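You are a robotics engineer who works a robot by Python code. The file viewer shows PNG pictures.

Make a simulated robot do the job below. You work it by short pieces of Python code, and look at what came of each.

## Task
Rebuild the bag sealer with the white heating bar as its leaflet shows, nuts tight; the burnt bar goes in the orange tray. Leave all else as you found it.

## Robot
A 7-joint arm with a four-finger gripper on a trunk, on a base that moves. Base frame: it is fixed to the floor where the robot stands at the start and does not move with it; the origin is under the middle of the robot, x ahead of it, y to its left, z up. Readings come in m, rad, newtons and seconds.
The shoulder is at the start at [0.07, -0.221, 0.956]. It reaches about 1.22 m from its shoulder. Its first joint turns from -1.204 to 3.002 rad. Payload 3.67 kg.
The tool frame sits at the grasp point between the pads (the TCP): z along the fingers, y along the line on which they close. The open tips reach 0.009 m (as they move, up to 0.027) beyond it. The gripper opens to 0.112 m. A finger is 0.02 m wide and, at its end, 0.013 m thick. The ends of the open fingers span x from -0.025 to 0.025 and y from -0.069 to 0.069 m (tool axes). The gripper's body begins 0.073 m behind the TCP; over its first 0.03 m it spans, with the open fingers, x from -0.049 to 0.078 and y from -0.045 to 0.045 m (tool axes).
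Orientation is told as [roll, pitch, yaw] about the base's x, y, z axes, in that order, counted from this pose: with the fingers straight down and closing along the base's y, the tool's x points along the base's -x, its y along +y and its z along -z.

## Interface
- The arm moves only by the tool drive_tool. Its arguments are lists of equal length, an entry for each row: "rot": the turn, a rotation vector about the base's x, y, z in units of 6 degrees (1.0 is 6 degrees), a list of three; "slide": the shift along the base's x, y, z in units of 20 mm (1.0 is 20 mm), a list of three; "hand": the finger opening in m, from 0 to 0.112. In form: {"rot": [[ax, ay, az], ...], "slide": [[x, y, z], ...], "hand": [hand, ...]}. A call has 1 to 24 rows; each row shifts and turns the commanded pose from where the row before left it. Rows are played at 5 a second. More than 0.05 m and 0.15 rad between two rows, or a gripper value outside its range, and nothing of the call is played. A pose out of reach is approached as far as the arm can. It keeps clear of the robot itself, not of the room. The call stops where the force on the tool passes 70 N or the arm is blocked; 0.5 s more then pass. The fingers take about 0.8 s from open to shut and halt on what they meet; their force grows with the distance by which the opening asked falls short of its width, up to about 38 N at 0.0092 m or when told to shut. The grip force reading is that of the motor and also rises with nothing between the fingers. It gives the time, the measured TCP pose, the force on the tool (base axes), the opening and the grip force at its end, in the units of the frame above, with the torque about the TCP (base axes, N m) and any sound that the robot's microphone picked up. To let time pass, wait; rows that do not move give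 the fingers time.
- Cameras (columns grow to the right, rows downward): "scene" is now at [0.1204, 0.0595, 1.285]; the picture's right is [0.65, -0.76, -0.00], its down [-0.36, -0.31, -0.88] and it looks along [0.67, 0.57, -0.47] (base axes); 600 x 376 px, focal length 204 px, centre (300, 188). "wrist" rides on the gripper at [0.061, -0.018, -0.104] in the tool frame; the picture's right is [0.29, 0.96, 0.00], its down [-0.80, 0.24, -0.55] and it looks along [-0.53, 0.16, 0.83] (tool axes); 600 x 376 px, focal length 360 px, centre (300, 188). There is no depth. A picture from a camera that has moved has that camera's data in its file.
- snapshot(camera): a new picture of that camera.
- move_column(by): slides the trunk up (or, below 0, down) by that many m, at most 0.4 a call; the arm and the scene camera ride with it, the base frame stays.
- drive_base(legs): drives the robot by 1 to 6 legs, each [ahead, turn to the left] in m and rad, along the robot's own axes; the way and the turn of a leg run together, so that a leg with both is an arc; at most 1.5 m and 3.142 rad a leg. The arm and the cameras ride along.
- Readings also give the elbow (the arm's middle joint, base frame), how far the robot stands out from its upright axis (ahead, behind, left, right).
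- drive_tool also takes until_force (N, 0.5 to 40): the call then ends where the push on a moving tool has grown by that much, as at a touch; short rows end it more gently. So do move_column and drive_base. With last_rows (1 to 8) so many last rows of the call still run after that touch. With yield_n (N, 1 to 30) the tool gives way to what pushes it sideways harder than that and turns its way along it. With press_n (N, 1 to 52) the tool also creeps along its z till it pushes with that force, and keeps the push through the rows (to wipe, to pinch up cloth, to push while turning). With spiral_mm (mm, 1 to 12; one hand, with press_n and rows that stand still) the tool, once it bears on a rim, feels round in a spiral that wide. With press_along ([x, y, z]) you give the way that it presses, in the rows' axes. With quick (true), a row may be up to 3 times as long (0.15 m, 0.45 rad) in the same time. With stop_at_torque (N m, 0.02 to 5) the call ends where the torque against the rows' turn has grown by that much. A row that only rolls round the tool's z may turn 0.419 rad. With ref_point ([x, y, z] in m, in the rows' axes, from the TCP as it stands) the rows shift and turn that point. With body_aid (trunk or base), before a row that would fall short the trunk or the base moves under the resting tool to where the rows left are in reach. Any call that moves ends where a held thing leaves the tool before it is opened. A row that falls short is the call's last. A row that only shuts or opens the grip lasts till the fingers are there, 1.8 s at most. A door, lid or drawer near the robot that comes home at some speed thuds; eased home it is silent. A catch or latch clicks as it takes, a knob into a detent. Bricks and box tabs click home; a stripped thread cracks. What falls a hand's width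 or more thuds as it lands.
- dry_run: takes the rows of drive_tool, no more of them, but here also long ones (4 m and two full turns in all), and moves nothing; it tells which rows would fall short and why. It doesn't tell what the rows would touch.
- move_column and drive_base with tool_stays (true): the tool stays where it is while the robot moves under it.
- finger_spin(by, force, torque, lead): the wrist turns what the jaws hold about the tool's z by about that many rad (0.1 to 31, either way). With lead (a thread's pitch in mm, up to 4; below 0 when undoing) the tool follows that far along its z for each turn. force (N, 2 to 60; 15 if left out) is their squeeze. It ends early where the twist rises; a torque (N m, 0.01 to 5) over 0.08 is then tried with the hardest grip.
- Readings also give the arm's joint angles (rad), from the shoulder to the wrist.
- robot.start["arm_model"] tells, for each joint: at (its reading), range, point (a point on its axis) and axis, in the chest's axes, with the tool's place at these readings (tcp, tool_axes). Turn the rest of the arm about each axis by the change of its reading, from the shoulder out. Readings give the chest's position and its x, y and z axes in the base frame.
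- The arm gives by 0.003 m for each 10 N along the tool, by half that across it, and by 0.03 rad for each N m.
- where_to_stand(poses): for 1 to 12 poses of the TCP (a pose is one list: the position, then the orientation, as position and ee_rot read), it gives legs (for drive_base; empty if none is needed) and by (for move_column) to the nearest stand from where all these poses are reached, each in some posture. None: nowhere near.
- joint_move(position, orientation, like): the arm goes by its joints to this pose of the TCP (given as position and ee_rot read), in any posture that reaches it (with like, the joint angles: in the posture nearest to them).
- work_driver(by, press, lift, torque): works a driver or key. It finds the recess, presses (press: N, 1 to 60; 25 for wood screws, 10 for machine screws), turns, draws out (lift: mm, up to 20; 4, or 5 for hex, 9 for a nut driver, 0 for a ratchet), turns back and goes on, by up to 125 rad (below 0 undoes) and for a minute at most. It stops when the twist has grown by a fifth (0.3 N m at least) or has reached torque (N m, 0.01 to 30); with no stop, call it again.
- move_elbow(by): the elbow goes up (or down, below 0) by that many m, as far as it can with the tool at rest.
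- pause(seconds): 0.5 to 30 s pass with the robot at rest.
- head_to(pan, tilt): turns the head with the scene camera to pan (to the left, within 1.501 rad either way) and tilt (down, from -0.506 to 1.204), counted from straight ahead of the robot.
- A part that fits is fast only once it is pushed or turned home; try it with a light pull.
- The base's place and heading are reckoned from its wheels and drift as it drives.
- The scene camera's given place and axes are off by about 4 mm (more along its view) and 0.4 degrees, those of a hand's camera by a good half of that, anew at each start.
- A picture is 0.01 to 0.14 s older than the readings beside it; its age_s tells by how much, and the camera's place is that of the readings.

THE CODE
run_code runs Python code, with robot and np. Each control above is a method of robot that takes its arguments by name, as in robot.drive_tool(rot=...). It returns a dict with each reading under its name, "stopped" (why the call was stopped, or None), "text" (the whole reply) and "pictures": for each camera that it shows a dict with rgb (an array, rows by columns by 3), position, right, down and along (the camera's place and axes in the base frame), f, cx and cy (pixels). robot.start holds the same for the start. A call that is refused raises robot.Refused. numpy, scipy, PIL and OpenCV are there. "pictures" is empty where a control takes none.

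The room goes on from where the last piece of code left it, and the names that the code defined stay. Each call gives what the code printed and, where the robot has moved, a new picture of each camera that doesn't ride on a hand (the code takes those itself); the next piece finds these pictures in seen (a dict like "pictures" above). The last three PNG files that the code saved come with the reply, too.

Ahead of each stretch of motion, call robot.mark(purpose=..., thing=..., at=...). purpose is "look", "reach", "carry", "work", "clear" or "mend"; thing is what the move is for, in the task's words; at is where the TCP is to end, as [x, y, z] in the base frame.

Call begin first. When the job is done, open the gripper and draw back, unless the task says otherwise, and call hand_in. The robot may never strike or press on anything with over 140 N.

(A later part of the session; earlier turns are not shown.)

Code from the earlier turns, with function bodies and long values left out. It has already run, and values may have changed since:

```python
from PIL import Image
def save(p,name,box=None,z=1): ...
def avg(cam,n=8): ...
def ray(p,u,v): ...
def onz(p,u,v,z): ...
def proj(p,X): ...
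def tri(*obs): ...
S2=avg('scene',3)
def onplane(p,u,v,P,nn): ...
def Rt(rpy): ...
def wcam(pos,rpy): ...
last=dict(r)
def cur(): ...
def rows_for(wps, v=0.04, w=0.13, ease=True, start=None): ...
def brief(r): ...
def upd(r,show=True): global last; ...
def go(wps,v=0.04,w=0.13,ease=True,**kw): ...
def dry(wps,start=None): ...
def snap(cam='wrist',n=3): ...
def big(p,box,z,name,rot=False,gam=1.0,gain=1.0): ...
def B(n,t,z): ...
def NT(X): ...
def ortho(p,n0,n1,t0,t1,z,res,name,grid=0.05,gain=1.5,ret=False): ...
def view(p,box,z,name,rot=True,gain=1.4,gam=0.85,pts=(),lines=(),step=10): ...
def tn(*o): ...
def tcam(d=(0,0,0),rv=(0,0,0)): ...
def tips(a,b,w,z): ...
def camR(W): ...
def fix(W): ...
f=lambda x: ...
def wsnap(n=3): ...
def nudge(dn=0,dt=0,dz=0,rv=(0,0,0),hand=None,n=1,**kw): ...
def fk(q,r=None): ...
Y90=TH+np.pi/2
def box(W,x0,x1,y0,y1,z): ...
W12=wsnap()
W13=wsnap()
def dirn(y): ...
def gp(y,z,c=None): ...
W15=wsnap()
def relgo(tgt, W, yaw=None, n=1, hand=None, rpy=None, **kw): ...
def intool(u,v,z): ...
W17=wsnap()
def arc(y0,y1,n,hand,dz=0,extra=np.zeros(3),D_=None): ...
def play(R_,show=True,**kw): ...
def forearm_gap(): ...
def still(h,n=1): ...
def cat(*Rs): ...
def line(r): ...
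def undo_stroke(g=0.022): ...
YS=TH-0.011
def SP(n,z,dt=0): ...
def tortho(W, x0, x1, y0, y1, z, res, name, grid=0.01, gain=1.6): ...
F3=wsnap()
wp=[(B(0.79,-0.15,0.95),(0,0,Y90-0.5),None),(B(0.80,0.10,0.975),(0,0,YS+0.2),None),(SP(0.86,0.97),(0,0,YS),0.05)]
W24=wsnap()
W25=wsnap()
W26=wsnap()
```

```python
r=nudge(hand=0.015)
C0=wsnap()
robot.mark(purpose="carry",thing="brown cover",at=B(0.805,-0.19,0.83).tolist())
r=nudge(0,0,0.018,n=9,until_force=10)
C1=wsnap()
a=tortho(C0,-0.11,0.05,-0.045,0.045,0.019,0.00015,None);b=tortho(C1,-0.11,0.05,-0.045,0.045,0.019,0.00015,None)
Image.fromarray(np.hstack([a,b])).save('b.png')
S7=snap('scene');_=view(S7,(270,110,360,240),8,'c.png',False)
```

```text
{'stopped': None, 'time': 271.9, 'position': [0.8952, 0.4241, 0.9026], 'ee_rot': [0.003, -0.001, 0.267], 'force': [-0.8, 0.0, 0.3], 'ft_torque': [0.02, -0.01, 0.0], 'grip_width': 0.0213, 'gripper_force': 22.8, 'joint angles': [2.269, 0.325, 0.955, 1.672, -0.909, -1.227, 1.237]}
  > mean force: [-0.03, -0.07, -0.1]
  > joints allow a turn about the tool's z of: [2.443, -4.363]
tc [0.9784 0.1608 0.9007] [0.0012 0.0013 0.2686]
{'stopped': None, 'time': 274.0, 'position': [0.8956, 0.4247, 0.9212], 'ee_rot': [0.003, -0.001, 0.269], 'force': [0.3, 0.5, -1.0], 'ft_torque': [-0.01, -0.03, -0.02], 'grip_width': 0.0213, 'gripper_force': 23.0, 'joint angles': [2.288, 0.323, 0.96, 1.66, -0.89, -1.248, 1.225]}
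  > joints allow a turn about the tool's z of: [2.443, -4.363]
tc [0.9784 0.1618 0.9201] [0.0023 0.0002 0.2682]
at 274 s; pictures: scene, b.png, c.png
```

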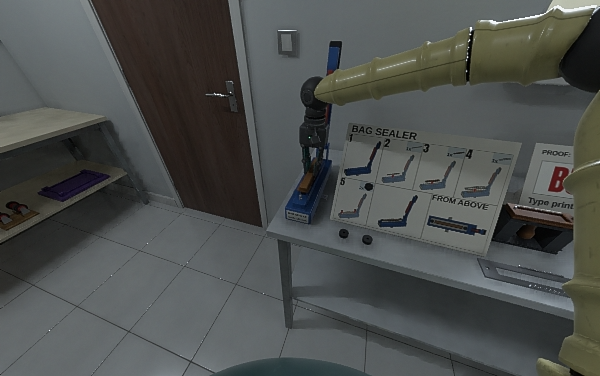

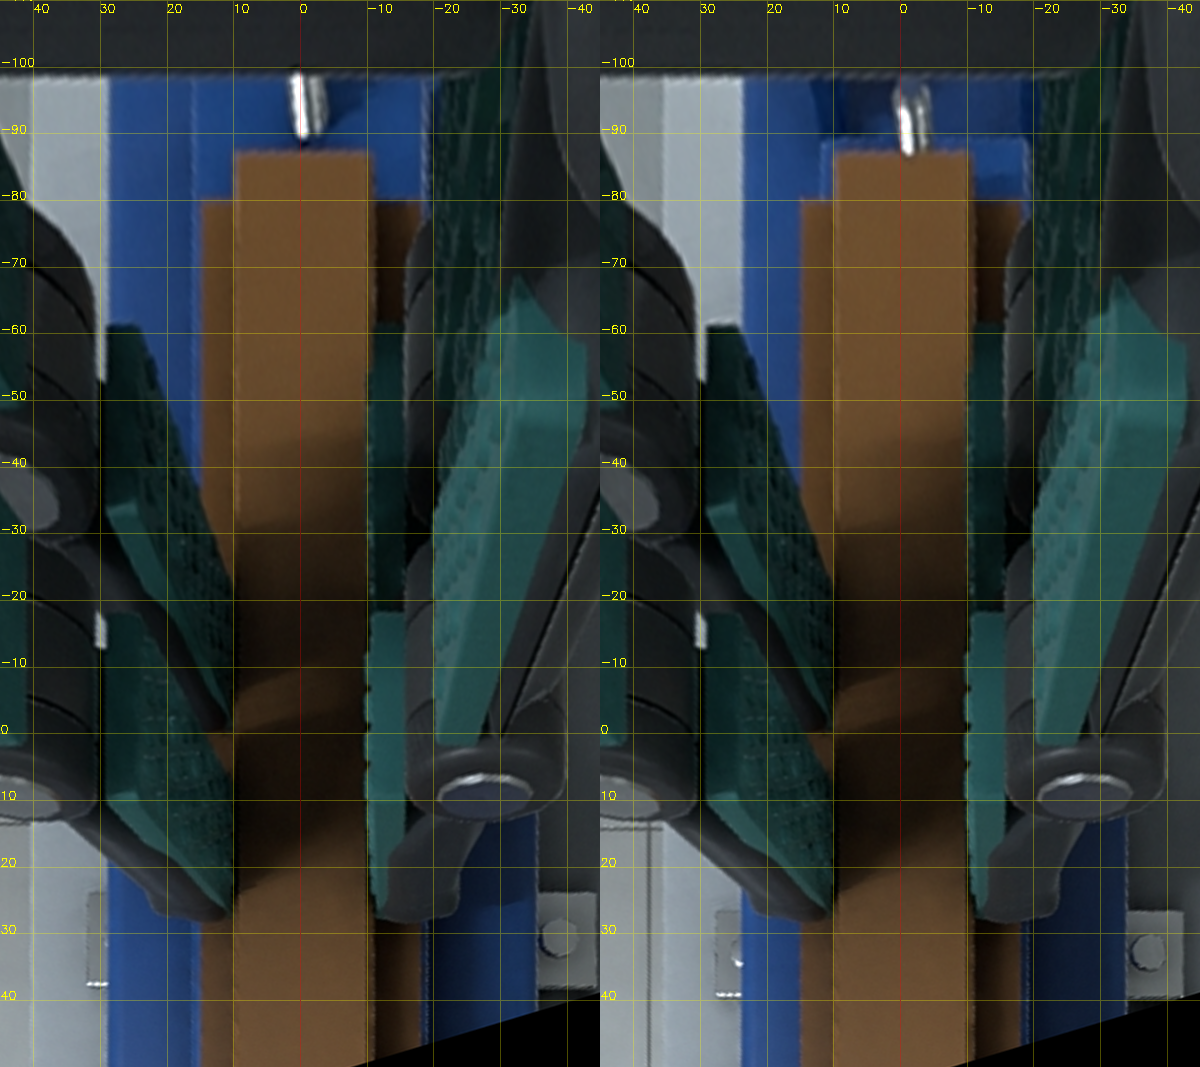

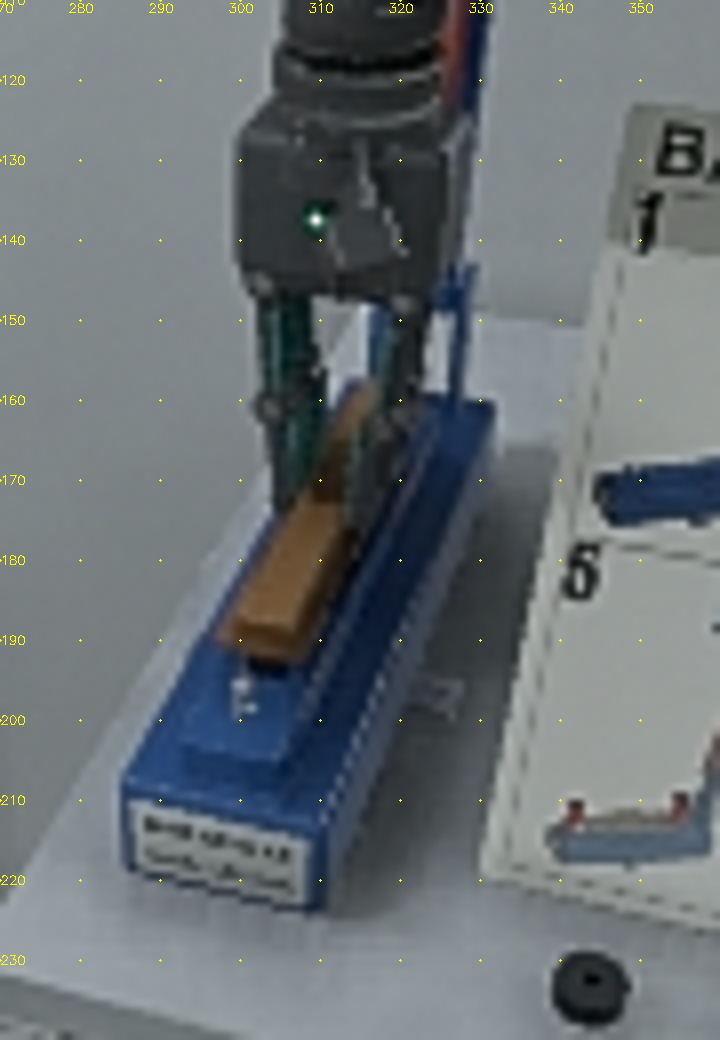

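```python
wp=[(SP(0.96,0.955),None,None),(B(0.86,0.16,0.96),(0,0,YS+0.15),None),(B(0.795,0.06,0.955),(0,0,YS+0.85),None),(B(0.80,-0.15,0.89),(0,0,Y90),None),(B(0.805,-0.183,0.843),None,None)]
dry(wp)
go(wp,v=0.035,w=0.14)
r=nudge(0,0,-0.018,n=9,until_force=3)
print(NT(r['position']),NT(last['elbow']))
C2=wsnap()
_=tortho(C2,-0.11,0.05,-0.07,0.07,0.019,0.00018,'a.png',gain=1.2)
```

```text
every row is in reach
{'stopped': None, 'time': 278.6, 'position': [0.8251, 0.0438, 0.8409], 'ee_rot': [-0.002, 0.002, 1.844], 'force': [0.1, -0.2, 0.1], 'ft_torque': [0.02, 0.0, 0.03], 'grip_width': 0.0213, 'gripper_force': 23.5, 'joint angles': [2.307, 1.197, 1.016, 2.381, -1.297, -1.494, -0.258]}
  > joints allow a turn about the tool's z of: [3.316, -2.793]
{'stopped': "stopped in row 7: the force on the tool changed by as much as was asked; the commanded pose now lies on the row's line, as far along as the tool got", 'time': 280.5, 'position': [0.8264, 0.0434, 0.8336], 'ee_rot': [-0.002, 0.0, 1.844], 'force': [-0.1, 0.4, 1.5], 'ft_torque': [-0.09, 0.0, 0.01], 'grip_width': 0.0213, 'gripper_force': 23.3, 'joint angles': [2.3, 1.201, 1.005, 2.382, -1.312, -1.482, -0.258]}
  > joints allow a turn about the tool's z of: [3.316, -2.618]
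  > stopped in row 7: the force on the tool changed by as much as was asked; the commanded pose now lies on the row's line, as far along as the tool got
[ 0.8066 -0.1851  0.8336] [ 0.6459 -0.6364  1.0869]
tc [ 0.8064 -0.185   0.8327] [-0.0003 -0.0006  1.8437]
at 281 s; pictures: scene, a.png
```

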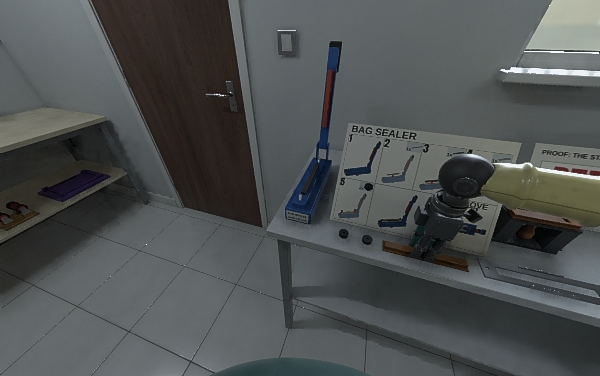

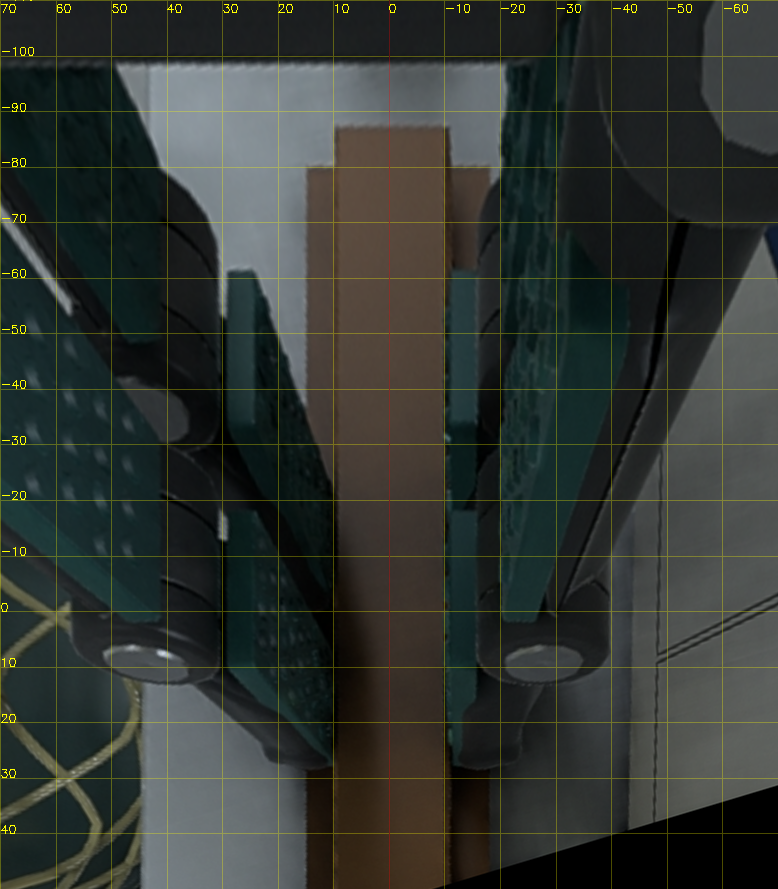

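```python
robot.mark(purpose="clear",thing="brown cover",at=B(0.806,-0.185,0.875).tolist())
play(cat(still(0.032),dict(rot=[[0,0,0]]*3,slide=[[0,0,0],[0,0,0.8],[0,0,1.3]],hand=[0.032]*3)),False)
C3=wsnap()
robot.mark(purpose="reach",thing="burnt bar",at=SP(0.98,0.90).tolist())
wp=[(B(0.795,-0.05,0.95),(0,0,Y90-0.6),None),(B(0.81,0.12,0.965),(0,0,YS+0.2),None),(SP(0.87,0.95),(0,0,YS),None)]
go(wp)
W27=wsnap()
go([(SP(0.98,0.93),(0,0,YS),None)],v=0.03)
W28=wsnap()
_=view(W27,(200,0,400,320),4,'a.png',step=10,gain=2)
_=view(W28,(200,0,400,320),4,'b.png',step=10,gain=2)
a=view(W27,(255,50,335,160),9,None,gain=2.2);b=view(W28,(215,190,295,300),9,None,gain=2.2)
Image.fromarray(np.hstack([a,b])).save('c.png')
```

```text
tc [ 0.8068 -0.1854  0.8743] [-0.0017 -0.0008  1.8436]
{'stopped': None, 'time': 285.6, 'position': [0.7896, 0.3971, 0.9484], 'ee_rot': [-0.005, 0.003, 0.268], 'force': [-0.2, 0.5, -0.4], 'ft_torque': [0.03, -0.01, -0.03], 'grip_width': 0.0316, 'gripper_force': 0.0, 'joint angles': [2.395, 0.344, 1.018, 1.868, -0.85, -1.227, 1.384]}
  > joints allow a turn about the tool's z of: [2.443, -4.712]
tc [0.8684 0.1642 0.9492] [-0.0054  0.0022  0.2691]
{'stopped': None, 'time': 287.0, 'position': [0.8985, 0.4265, 0.9313], 'ee_rot': [0.004, 0.009, 0.27], 'force': [0.1, 0.4, -0.5], 'ft_torque': [0.01, 0.02, 0.02], 'grip_width': 0.0316, 'gripper_force': 0.2, 'joint angles': [2.279, 0.328, 0.983, 1.637, -0.887, -1.278, 1.213]}
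  > joints allow a turn about the tool's z of: [2.443, -4.363]
tc [0.983  0.163  0.9313] [0.0048 0.0078 0.272 ]
at 287 s; pictures: scene, a.png, b.png, c.png
```

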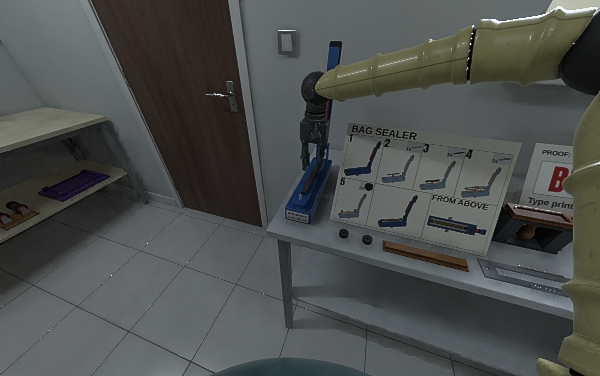

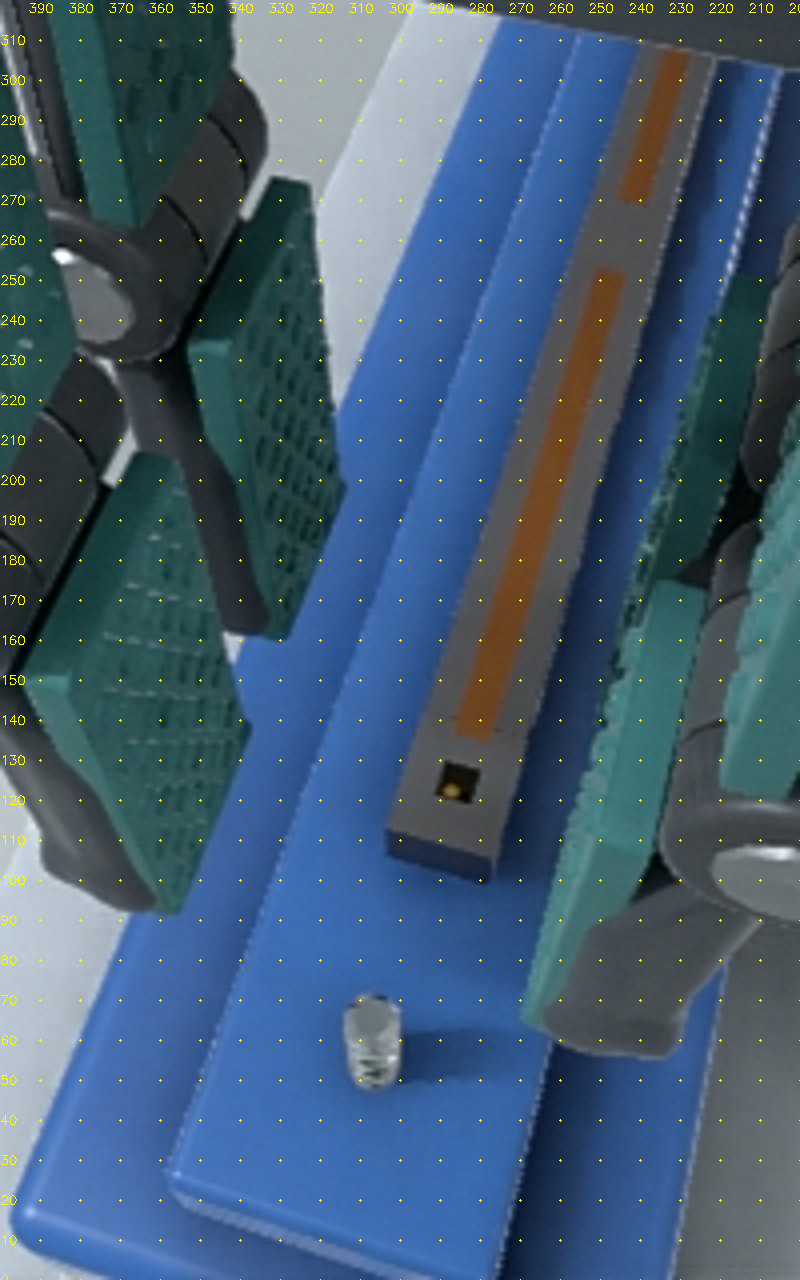

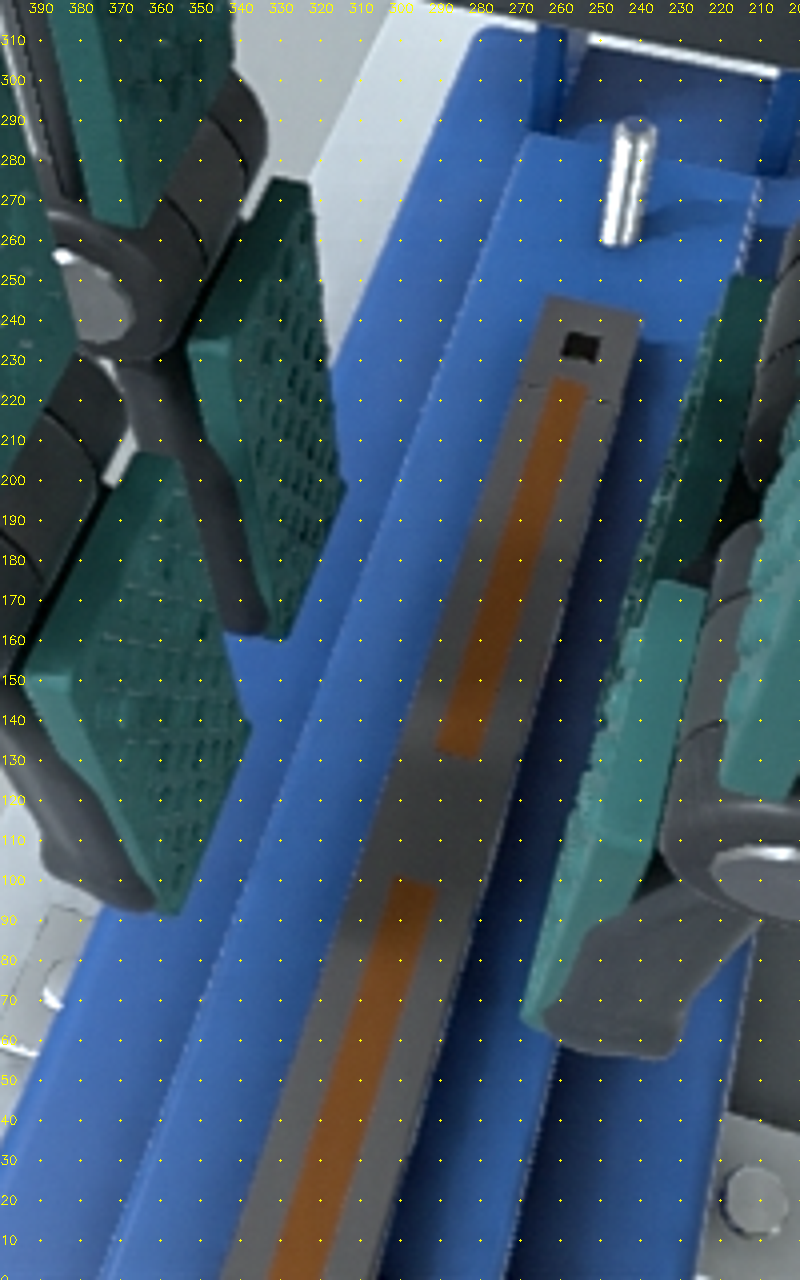

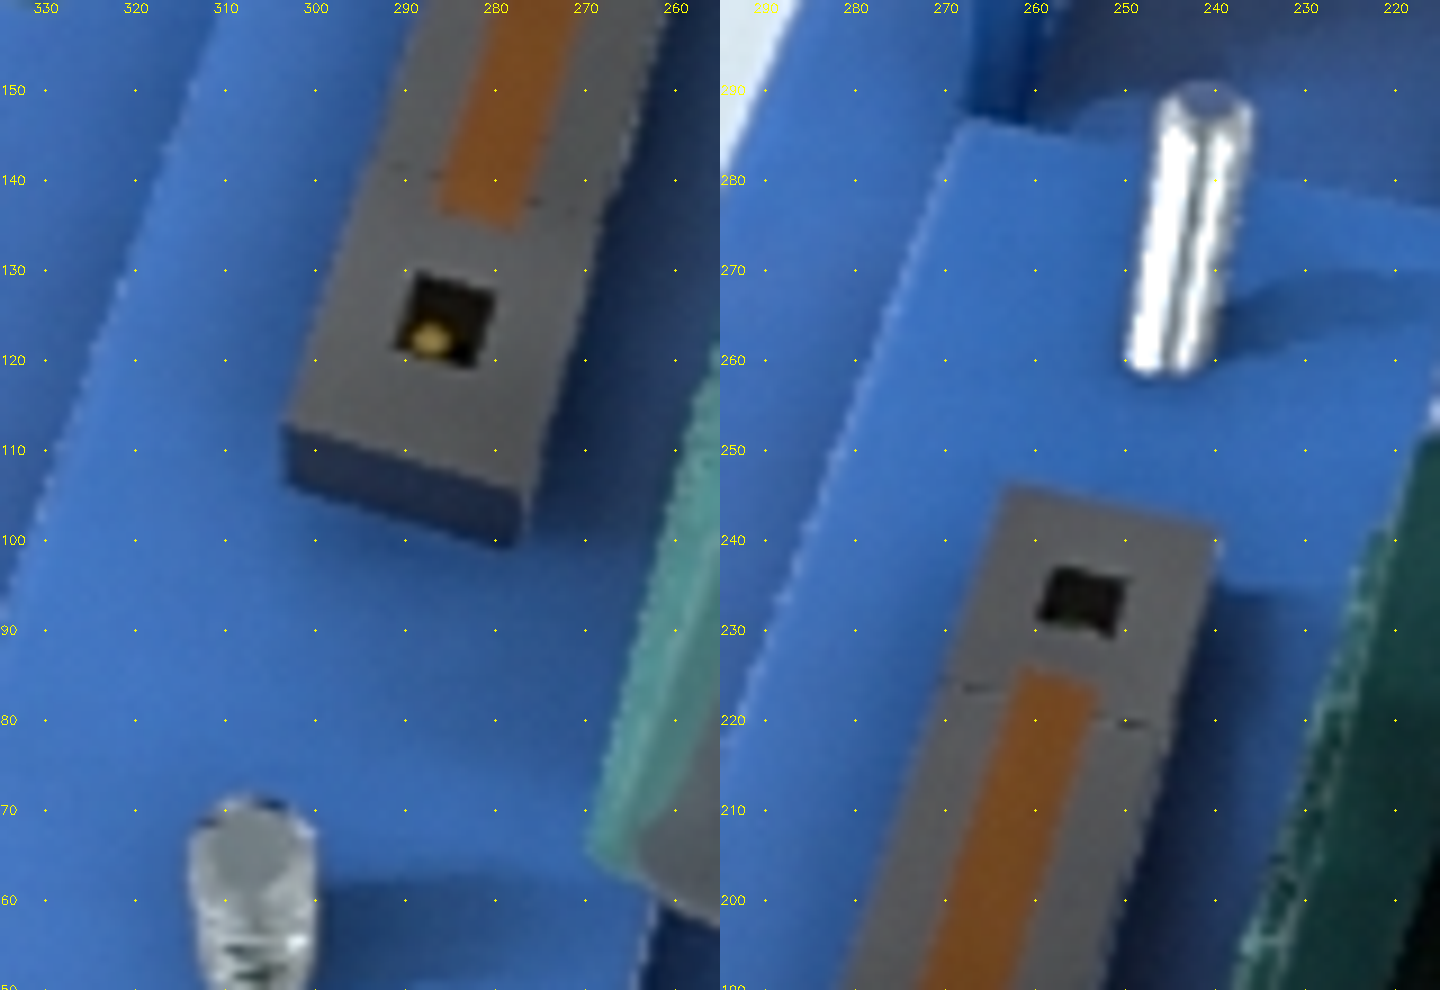

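```python
print('front',[NT(onz(W27,u,v,0.8795)) for u,v in[(303.8,113.3),(276,105.8),(285.6,124.5)]],NT(onz(W27,277.7,99,0.8695)),'stud',NT(onz(W27,307,65.5,0.8905)))
print('rear',[NT(onz(W28,u,v,0.8795)) for u,v in[(263.5,246.5),(239,241.7),(254.8,233.3)]],'stud',NT(onz(W28,241,288.5,0.8905)))
tn((W27,247,252.8),(W28,296.3,100.3));tn((W27,241.5,269.3),(W28,286,131.6))
r=relgo(SP(0.98,0.899),W28,yaw=YS,n=4,hand=0.025)
W29=wsnap()
_=tortho(W29,-0.11,0.05,-0.045,0.045,0.0195,0.00015,'b.png',gain=2)
```

```text
front [array([0.8731, 0.1697, 0.8795]), array([0.8732, 0.1552, 0.8795]), array([0.8815, 0.1624, 0.8795])] [0.8732 0.1555 0.8695] stud [0.8473 0.1634 0.8905]
rear [array([1.0644, 0.1679, 0.8795]), array([1.0646, 0.1537, 0.8795]), array([1.056 , 0.1609, 0.8795])] stud [1.0899 0.1613 0.8905]
[0.9759 0.1618 0.879 ] [[0.4, 0.2], [-0.6, -0.2]]
[0.9916 0.1613 0.8793] [[0.4, 0.2], [-0.6, -0.2]]
{'stopped': None, 'time': 288.3, 'position': [0.8968, 0.4238, 0.899], 'ee_rot': [0.0, -0.003, 0.261], 'force': [0.3, 0.1, 0.0], 'ft_torque': [0.0, 0.01, 0.01], 'grip_width': 0.0248, 'gripper_force': 0.1, 'joint angles': [2.26, 0.325, 0.958, 1.674, -0.922, -1.225, 1.25]}
  > joints allow a turn about the tool's z of: [2.443, -4.363]
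tc [0.9798 0.1608 0.8973] [ 0.0006 -0.0038  0.2633]
at 288 s; pictures: scene, b.png
```

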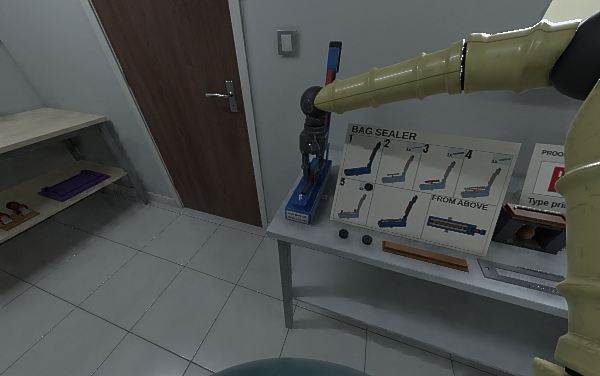

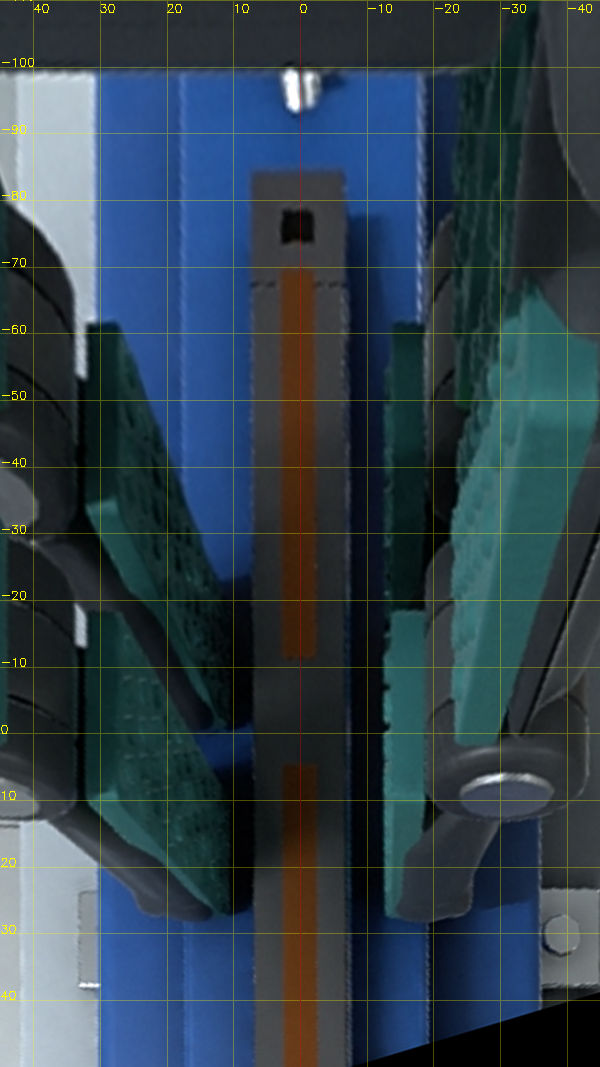

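```python
r=nudge(rv=(0,0.002,0.003),hand=0.007)
B0=wsnap()
robot.mark(purpose="carry",thing="burnt bar",at=SP(0.98,0.93).tolist())
r=nudge(0,0,0.012,n=6,until_force=12)
B1=wsnap()
a=tortho(B0,-0.11,0.05,-0.045,0.045,0.0195,0.00015,None,gain=2);b=tortho(B1,-0.11,0.05,-0.045,0.045,0.0195,0.00015,None,gain=2)
Image.fromarray(np.hstack([a,b])).save('b.png')
```

```text
{'stopped': None, 'time': 289.1, 'position': [0.8955, 0.4233, 0.901], 'ee_rot': [0.002, -0.003, 0.263], 'force': [1.2, 1.8, 0.6], 'ft_torque': [0.07, -0.03, -0.05], 'grip_width': 0.0143, 'gripper_force': 23.5, 'joint angles': [2.262, 0.326, 0.958, 1.676, -0.922, -1.223, 1.248]}
  > joints allow a turn about the tool's z of: [2.443, -4.363]
tc [0.9784 0.1615 0.8991] [ 0.0022 -0.002   0.2651]
{'stopped': None, 'time': 290.8, 'position': [0.8979, 0.4242, 0.9102], 'ee_rot': [0.0, -0.003, 0.263], 'force': [-0.4, -0.2, -0.8], 'ft_torque': [-0.02, -0.01, 0.03], 'grip_width': 0.0138, 'gripper_force': 23.9, 'joint angles': [2.272, 0.325, 0.962, 1.667, -0.909, -1.237, 1.241]}
  > joints allow a turn about the tool's z of: [2.443, -4.363]
tc [0.9785 0.1622 0.9097] [ 0.0004 -0.0026  0.263 ]
at 291 s; pictures: scene, b.png
```

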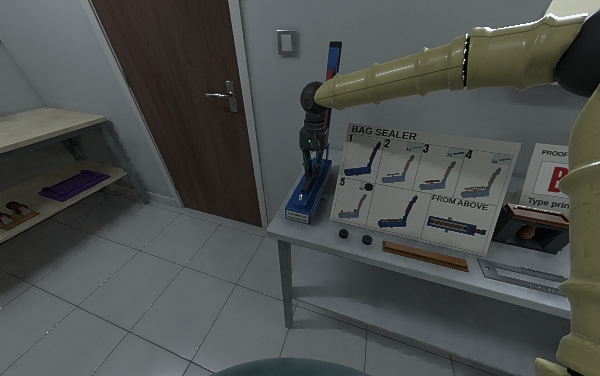

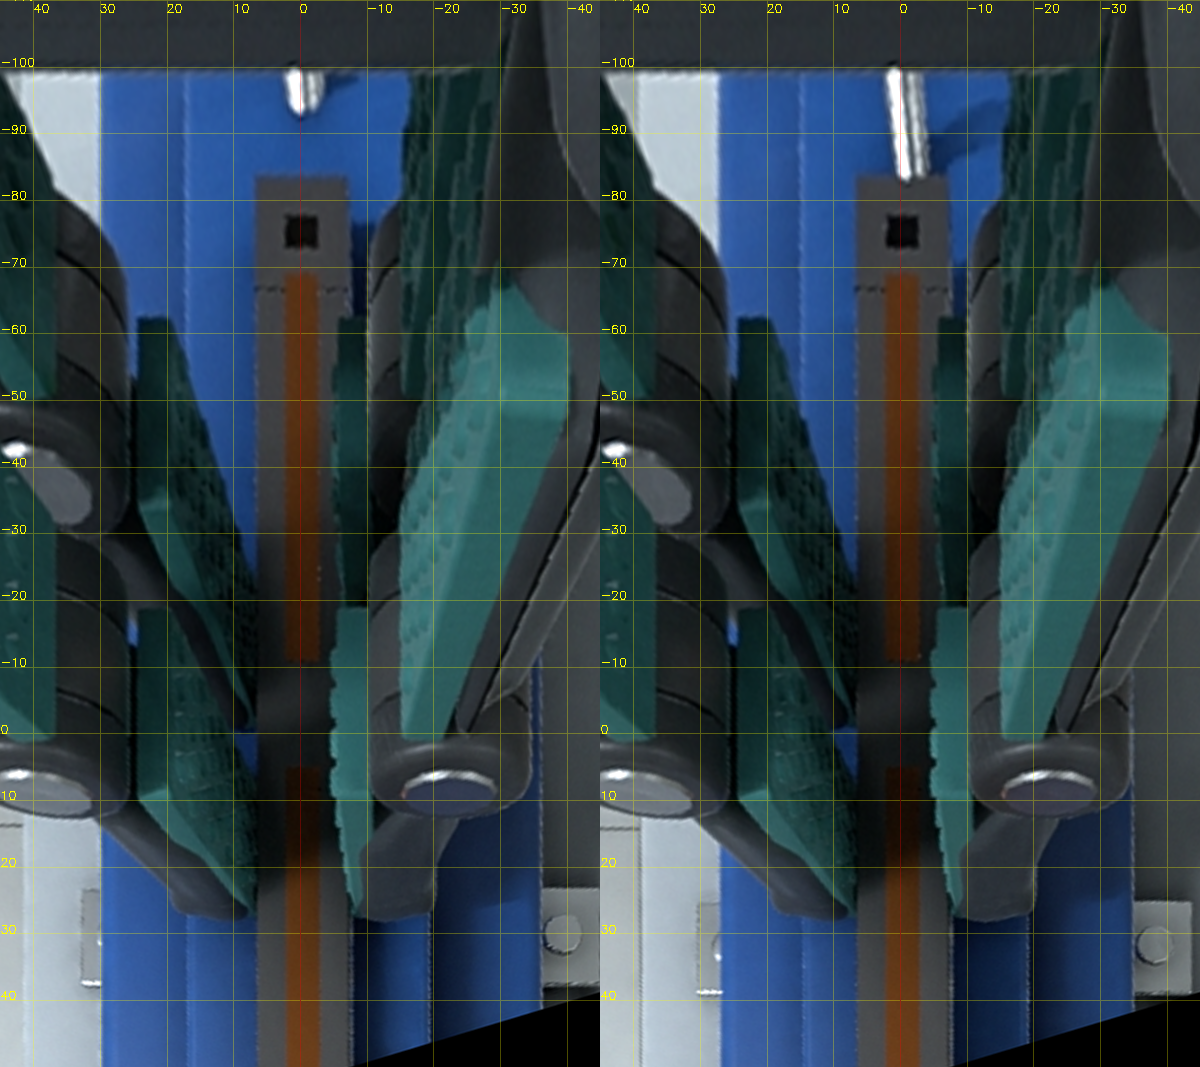

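```python
_=view(W15,(0,0,600,376),2.3,'a.png',step=50)
_=view(W13,(0,0,600,376),2.3,'b.png',step=50)
_=view(W17,(0,0,600,376),2.3,'c.png',step=50)
```

```text
at 291 s; pictures: a.png, b.png, c.png
```

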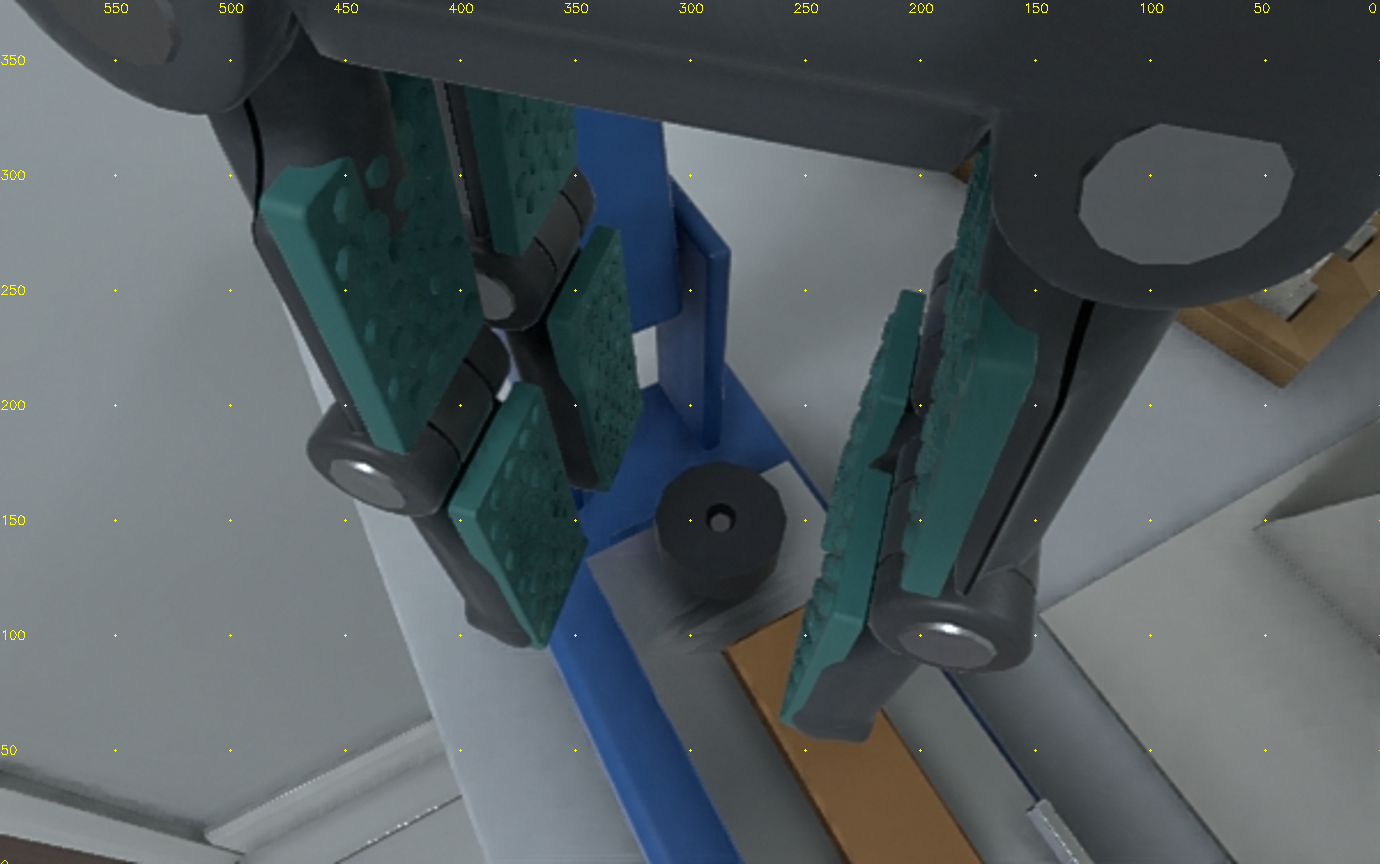

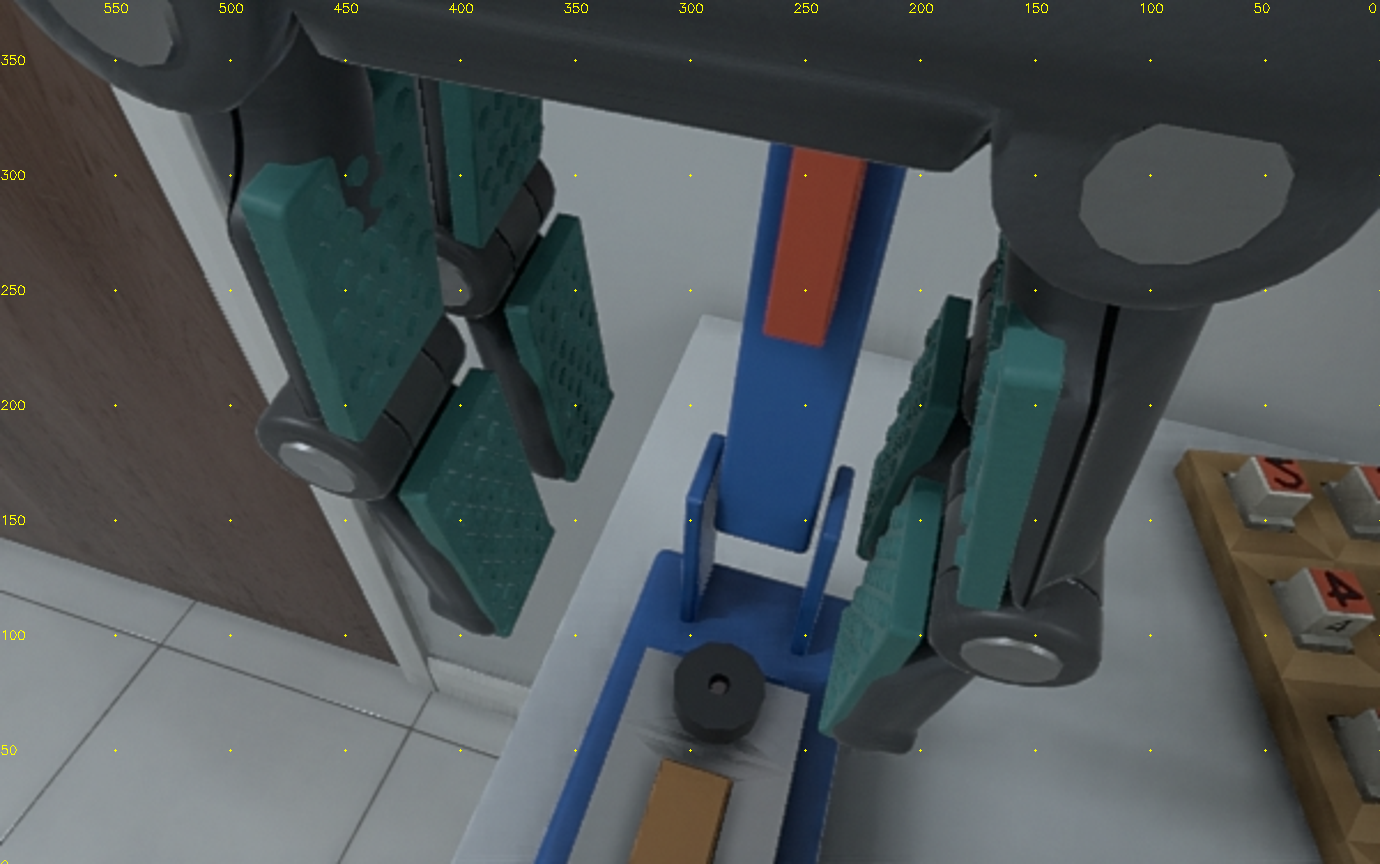

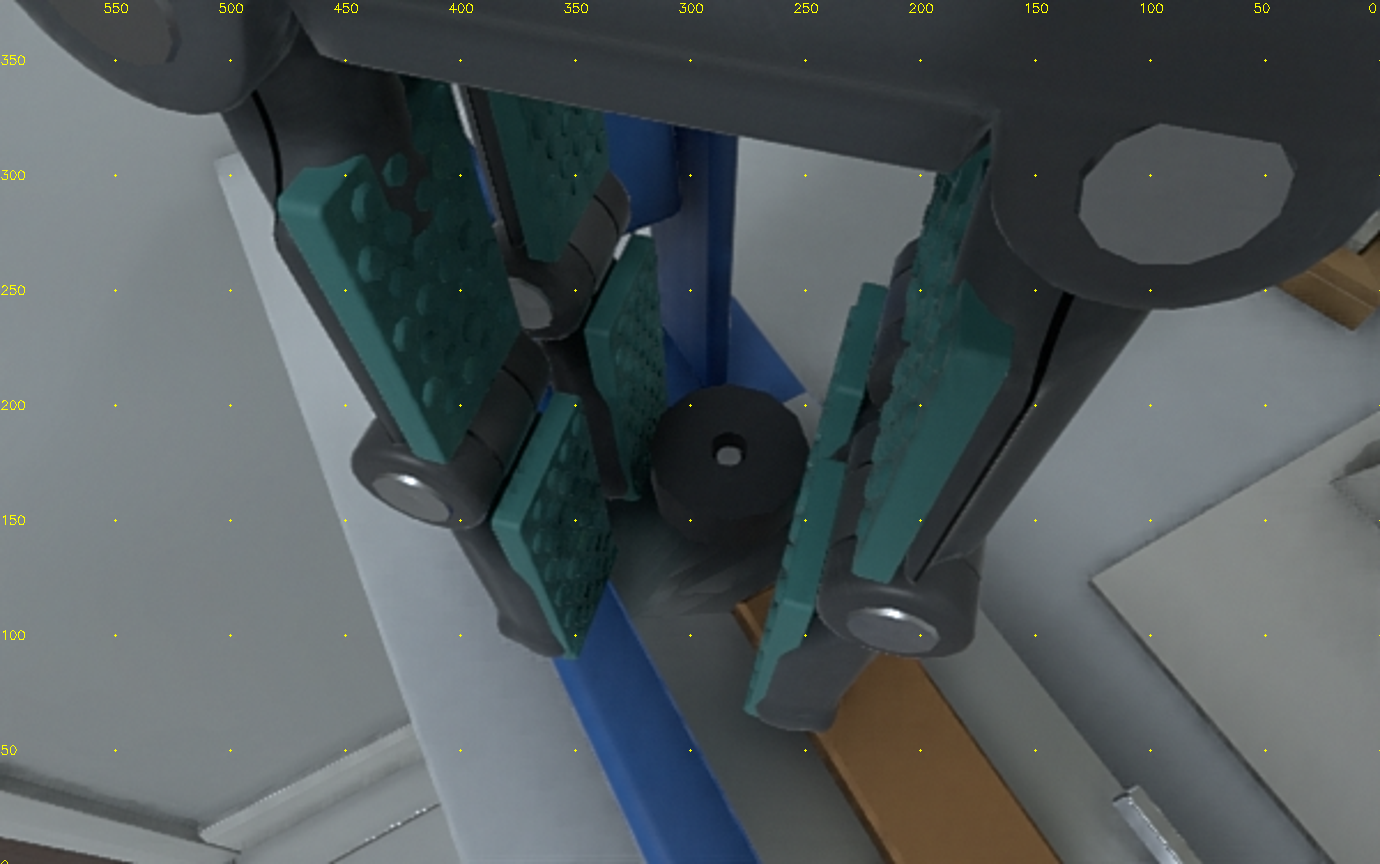

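```python
robot.mark(purpose="carry",thing="burnt bar",at=B(0.76,0.08,1.07).tolist())
go([(SP(0.96,0.96),None,None),(B(0.85,0.15,1.03),None,None),(B(0.76,0.08,1.07),(0,0,0.486),None)])
print(last['stands out'],NT(last['elbow']))
robot.mark(purpose="look",thing="orange tray",at=list(last['position']))
upd(robot.head_to(pan=1.5,tilt=0.5),False)
S8=snap('scene');big(S8,(0,0,600,376),2.5,'a.png',False,1,1.3)
```

```text
{'stopped': None, 'time': 293.3, 'position': [0.7086, 0.284, 1.0713], 'ee_rot': [0.004, -0.004, 0.488], 'force': [0.6, 0.2, -1.6], 'ft_torque': [0.05, 0.06, -0.02], 'grip_width': 0.0138, 'gripper_force': 23.6, 'joint angles': [2.585, 0.548, 1.161, 2.051, -0.735, -1.405, 1.243]}
  > joints allow a turn about the tool's z of: [2.094, -4.712]
[0.557, 0.28, 0.3, 0.553] [ 0.6781 -0.3948  1.3419]
at 295 s; pictures: scene, a.png
```

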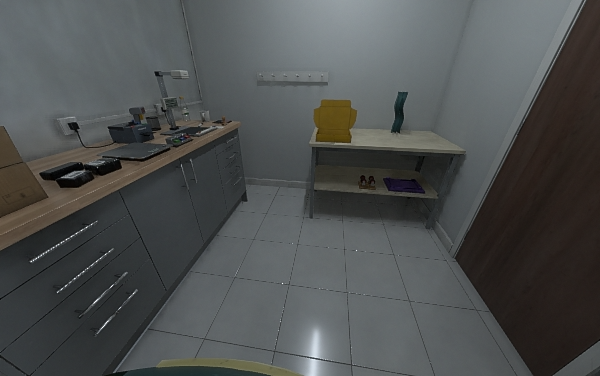

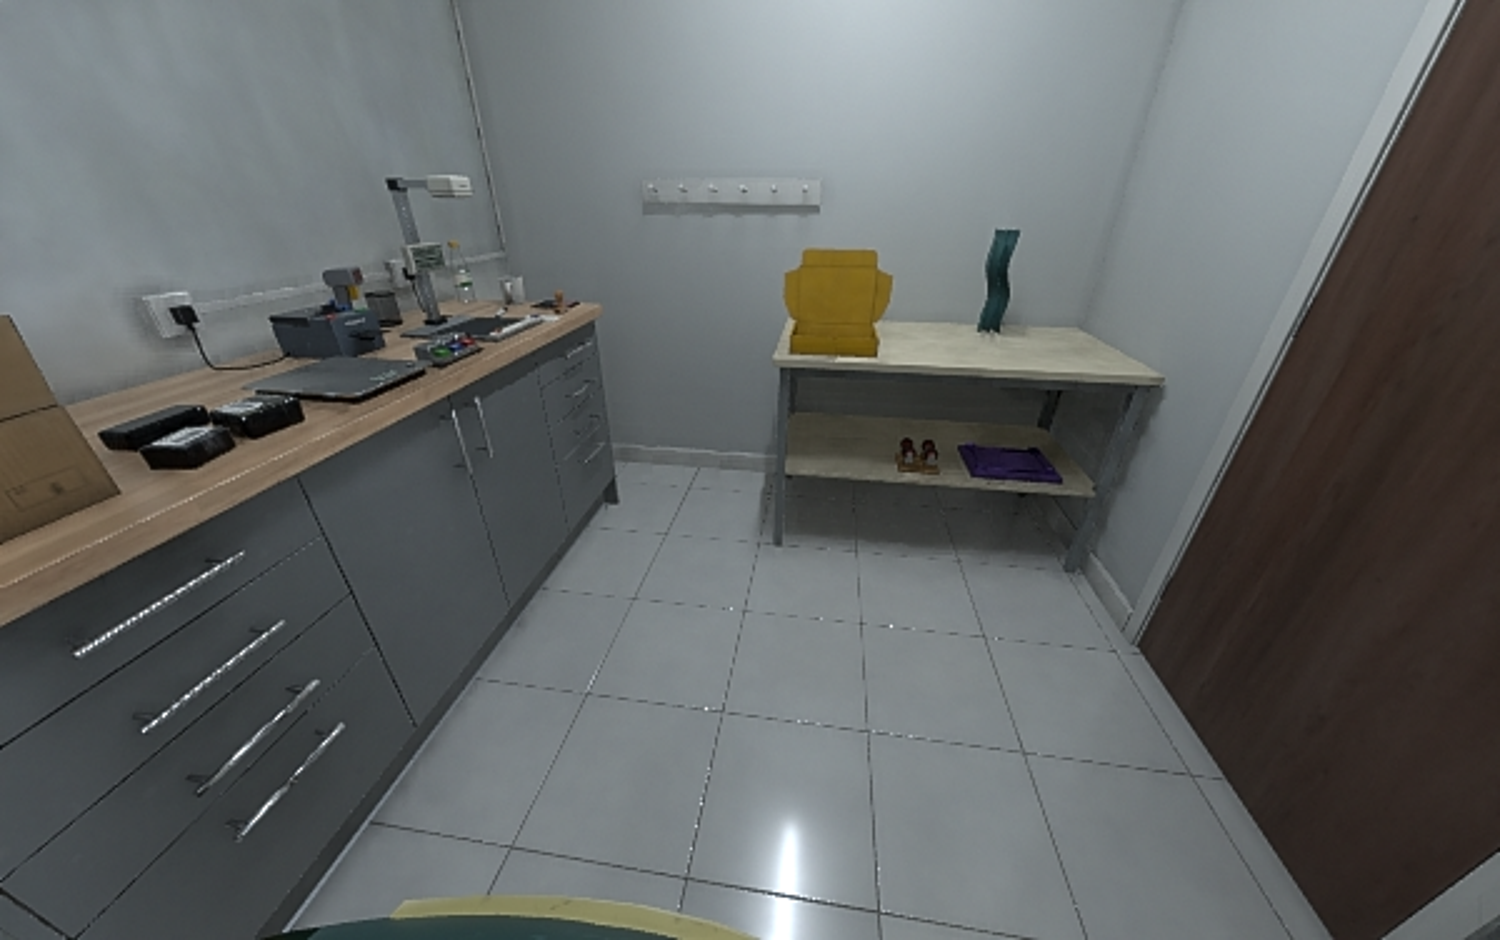

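```python
upd(robot.head_to(pan=-0.9,tilt=0.55),False)
S9=snap('scene');big(S9,(0,0,600,376),2.5,'a.png',False,1,1.3)
_=view(W12,(0,0,600,376),2.3,'b.png',step=50)
big(S2,(440,0,600,376),3,'c.png',False,1,1.2)
```

```text
at 298 s; pictures: scene, a.png, b.png, c.png
```

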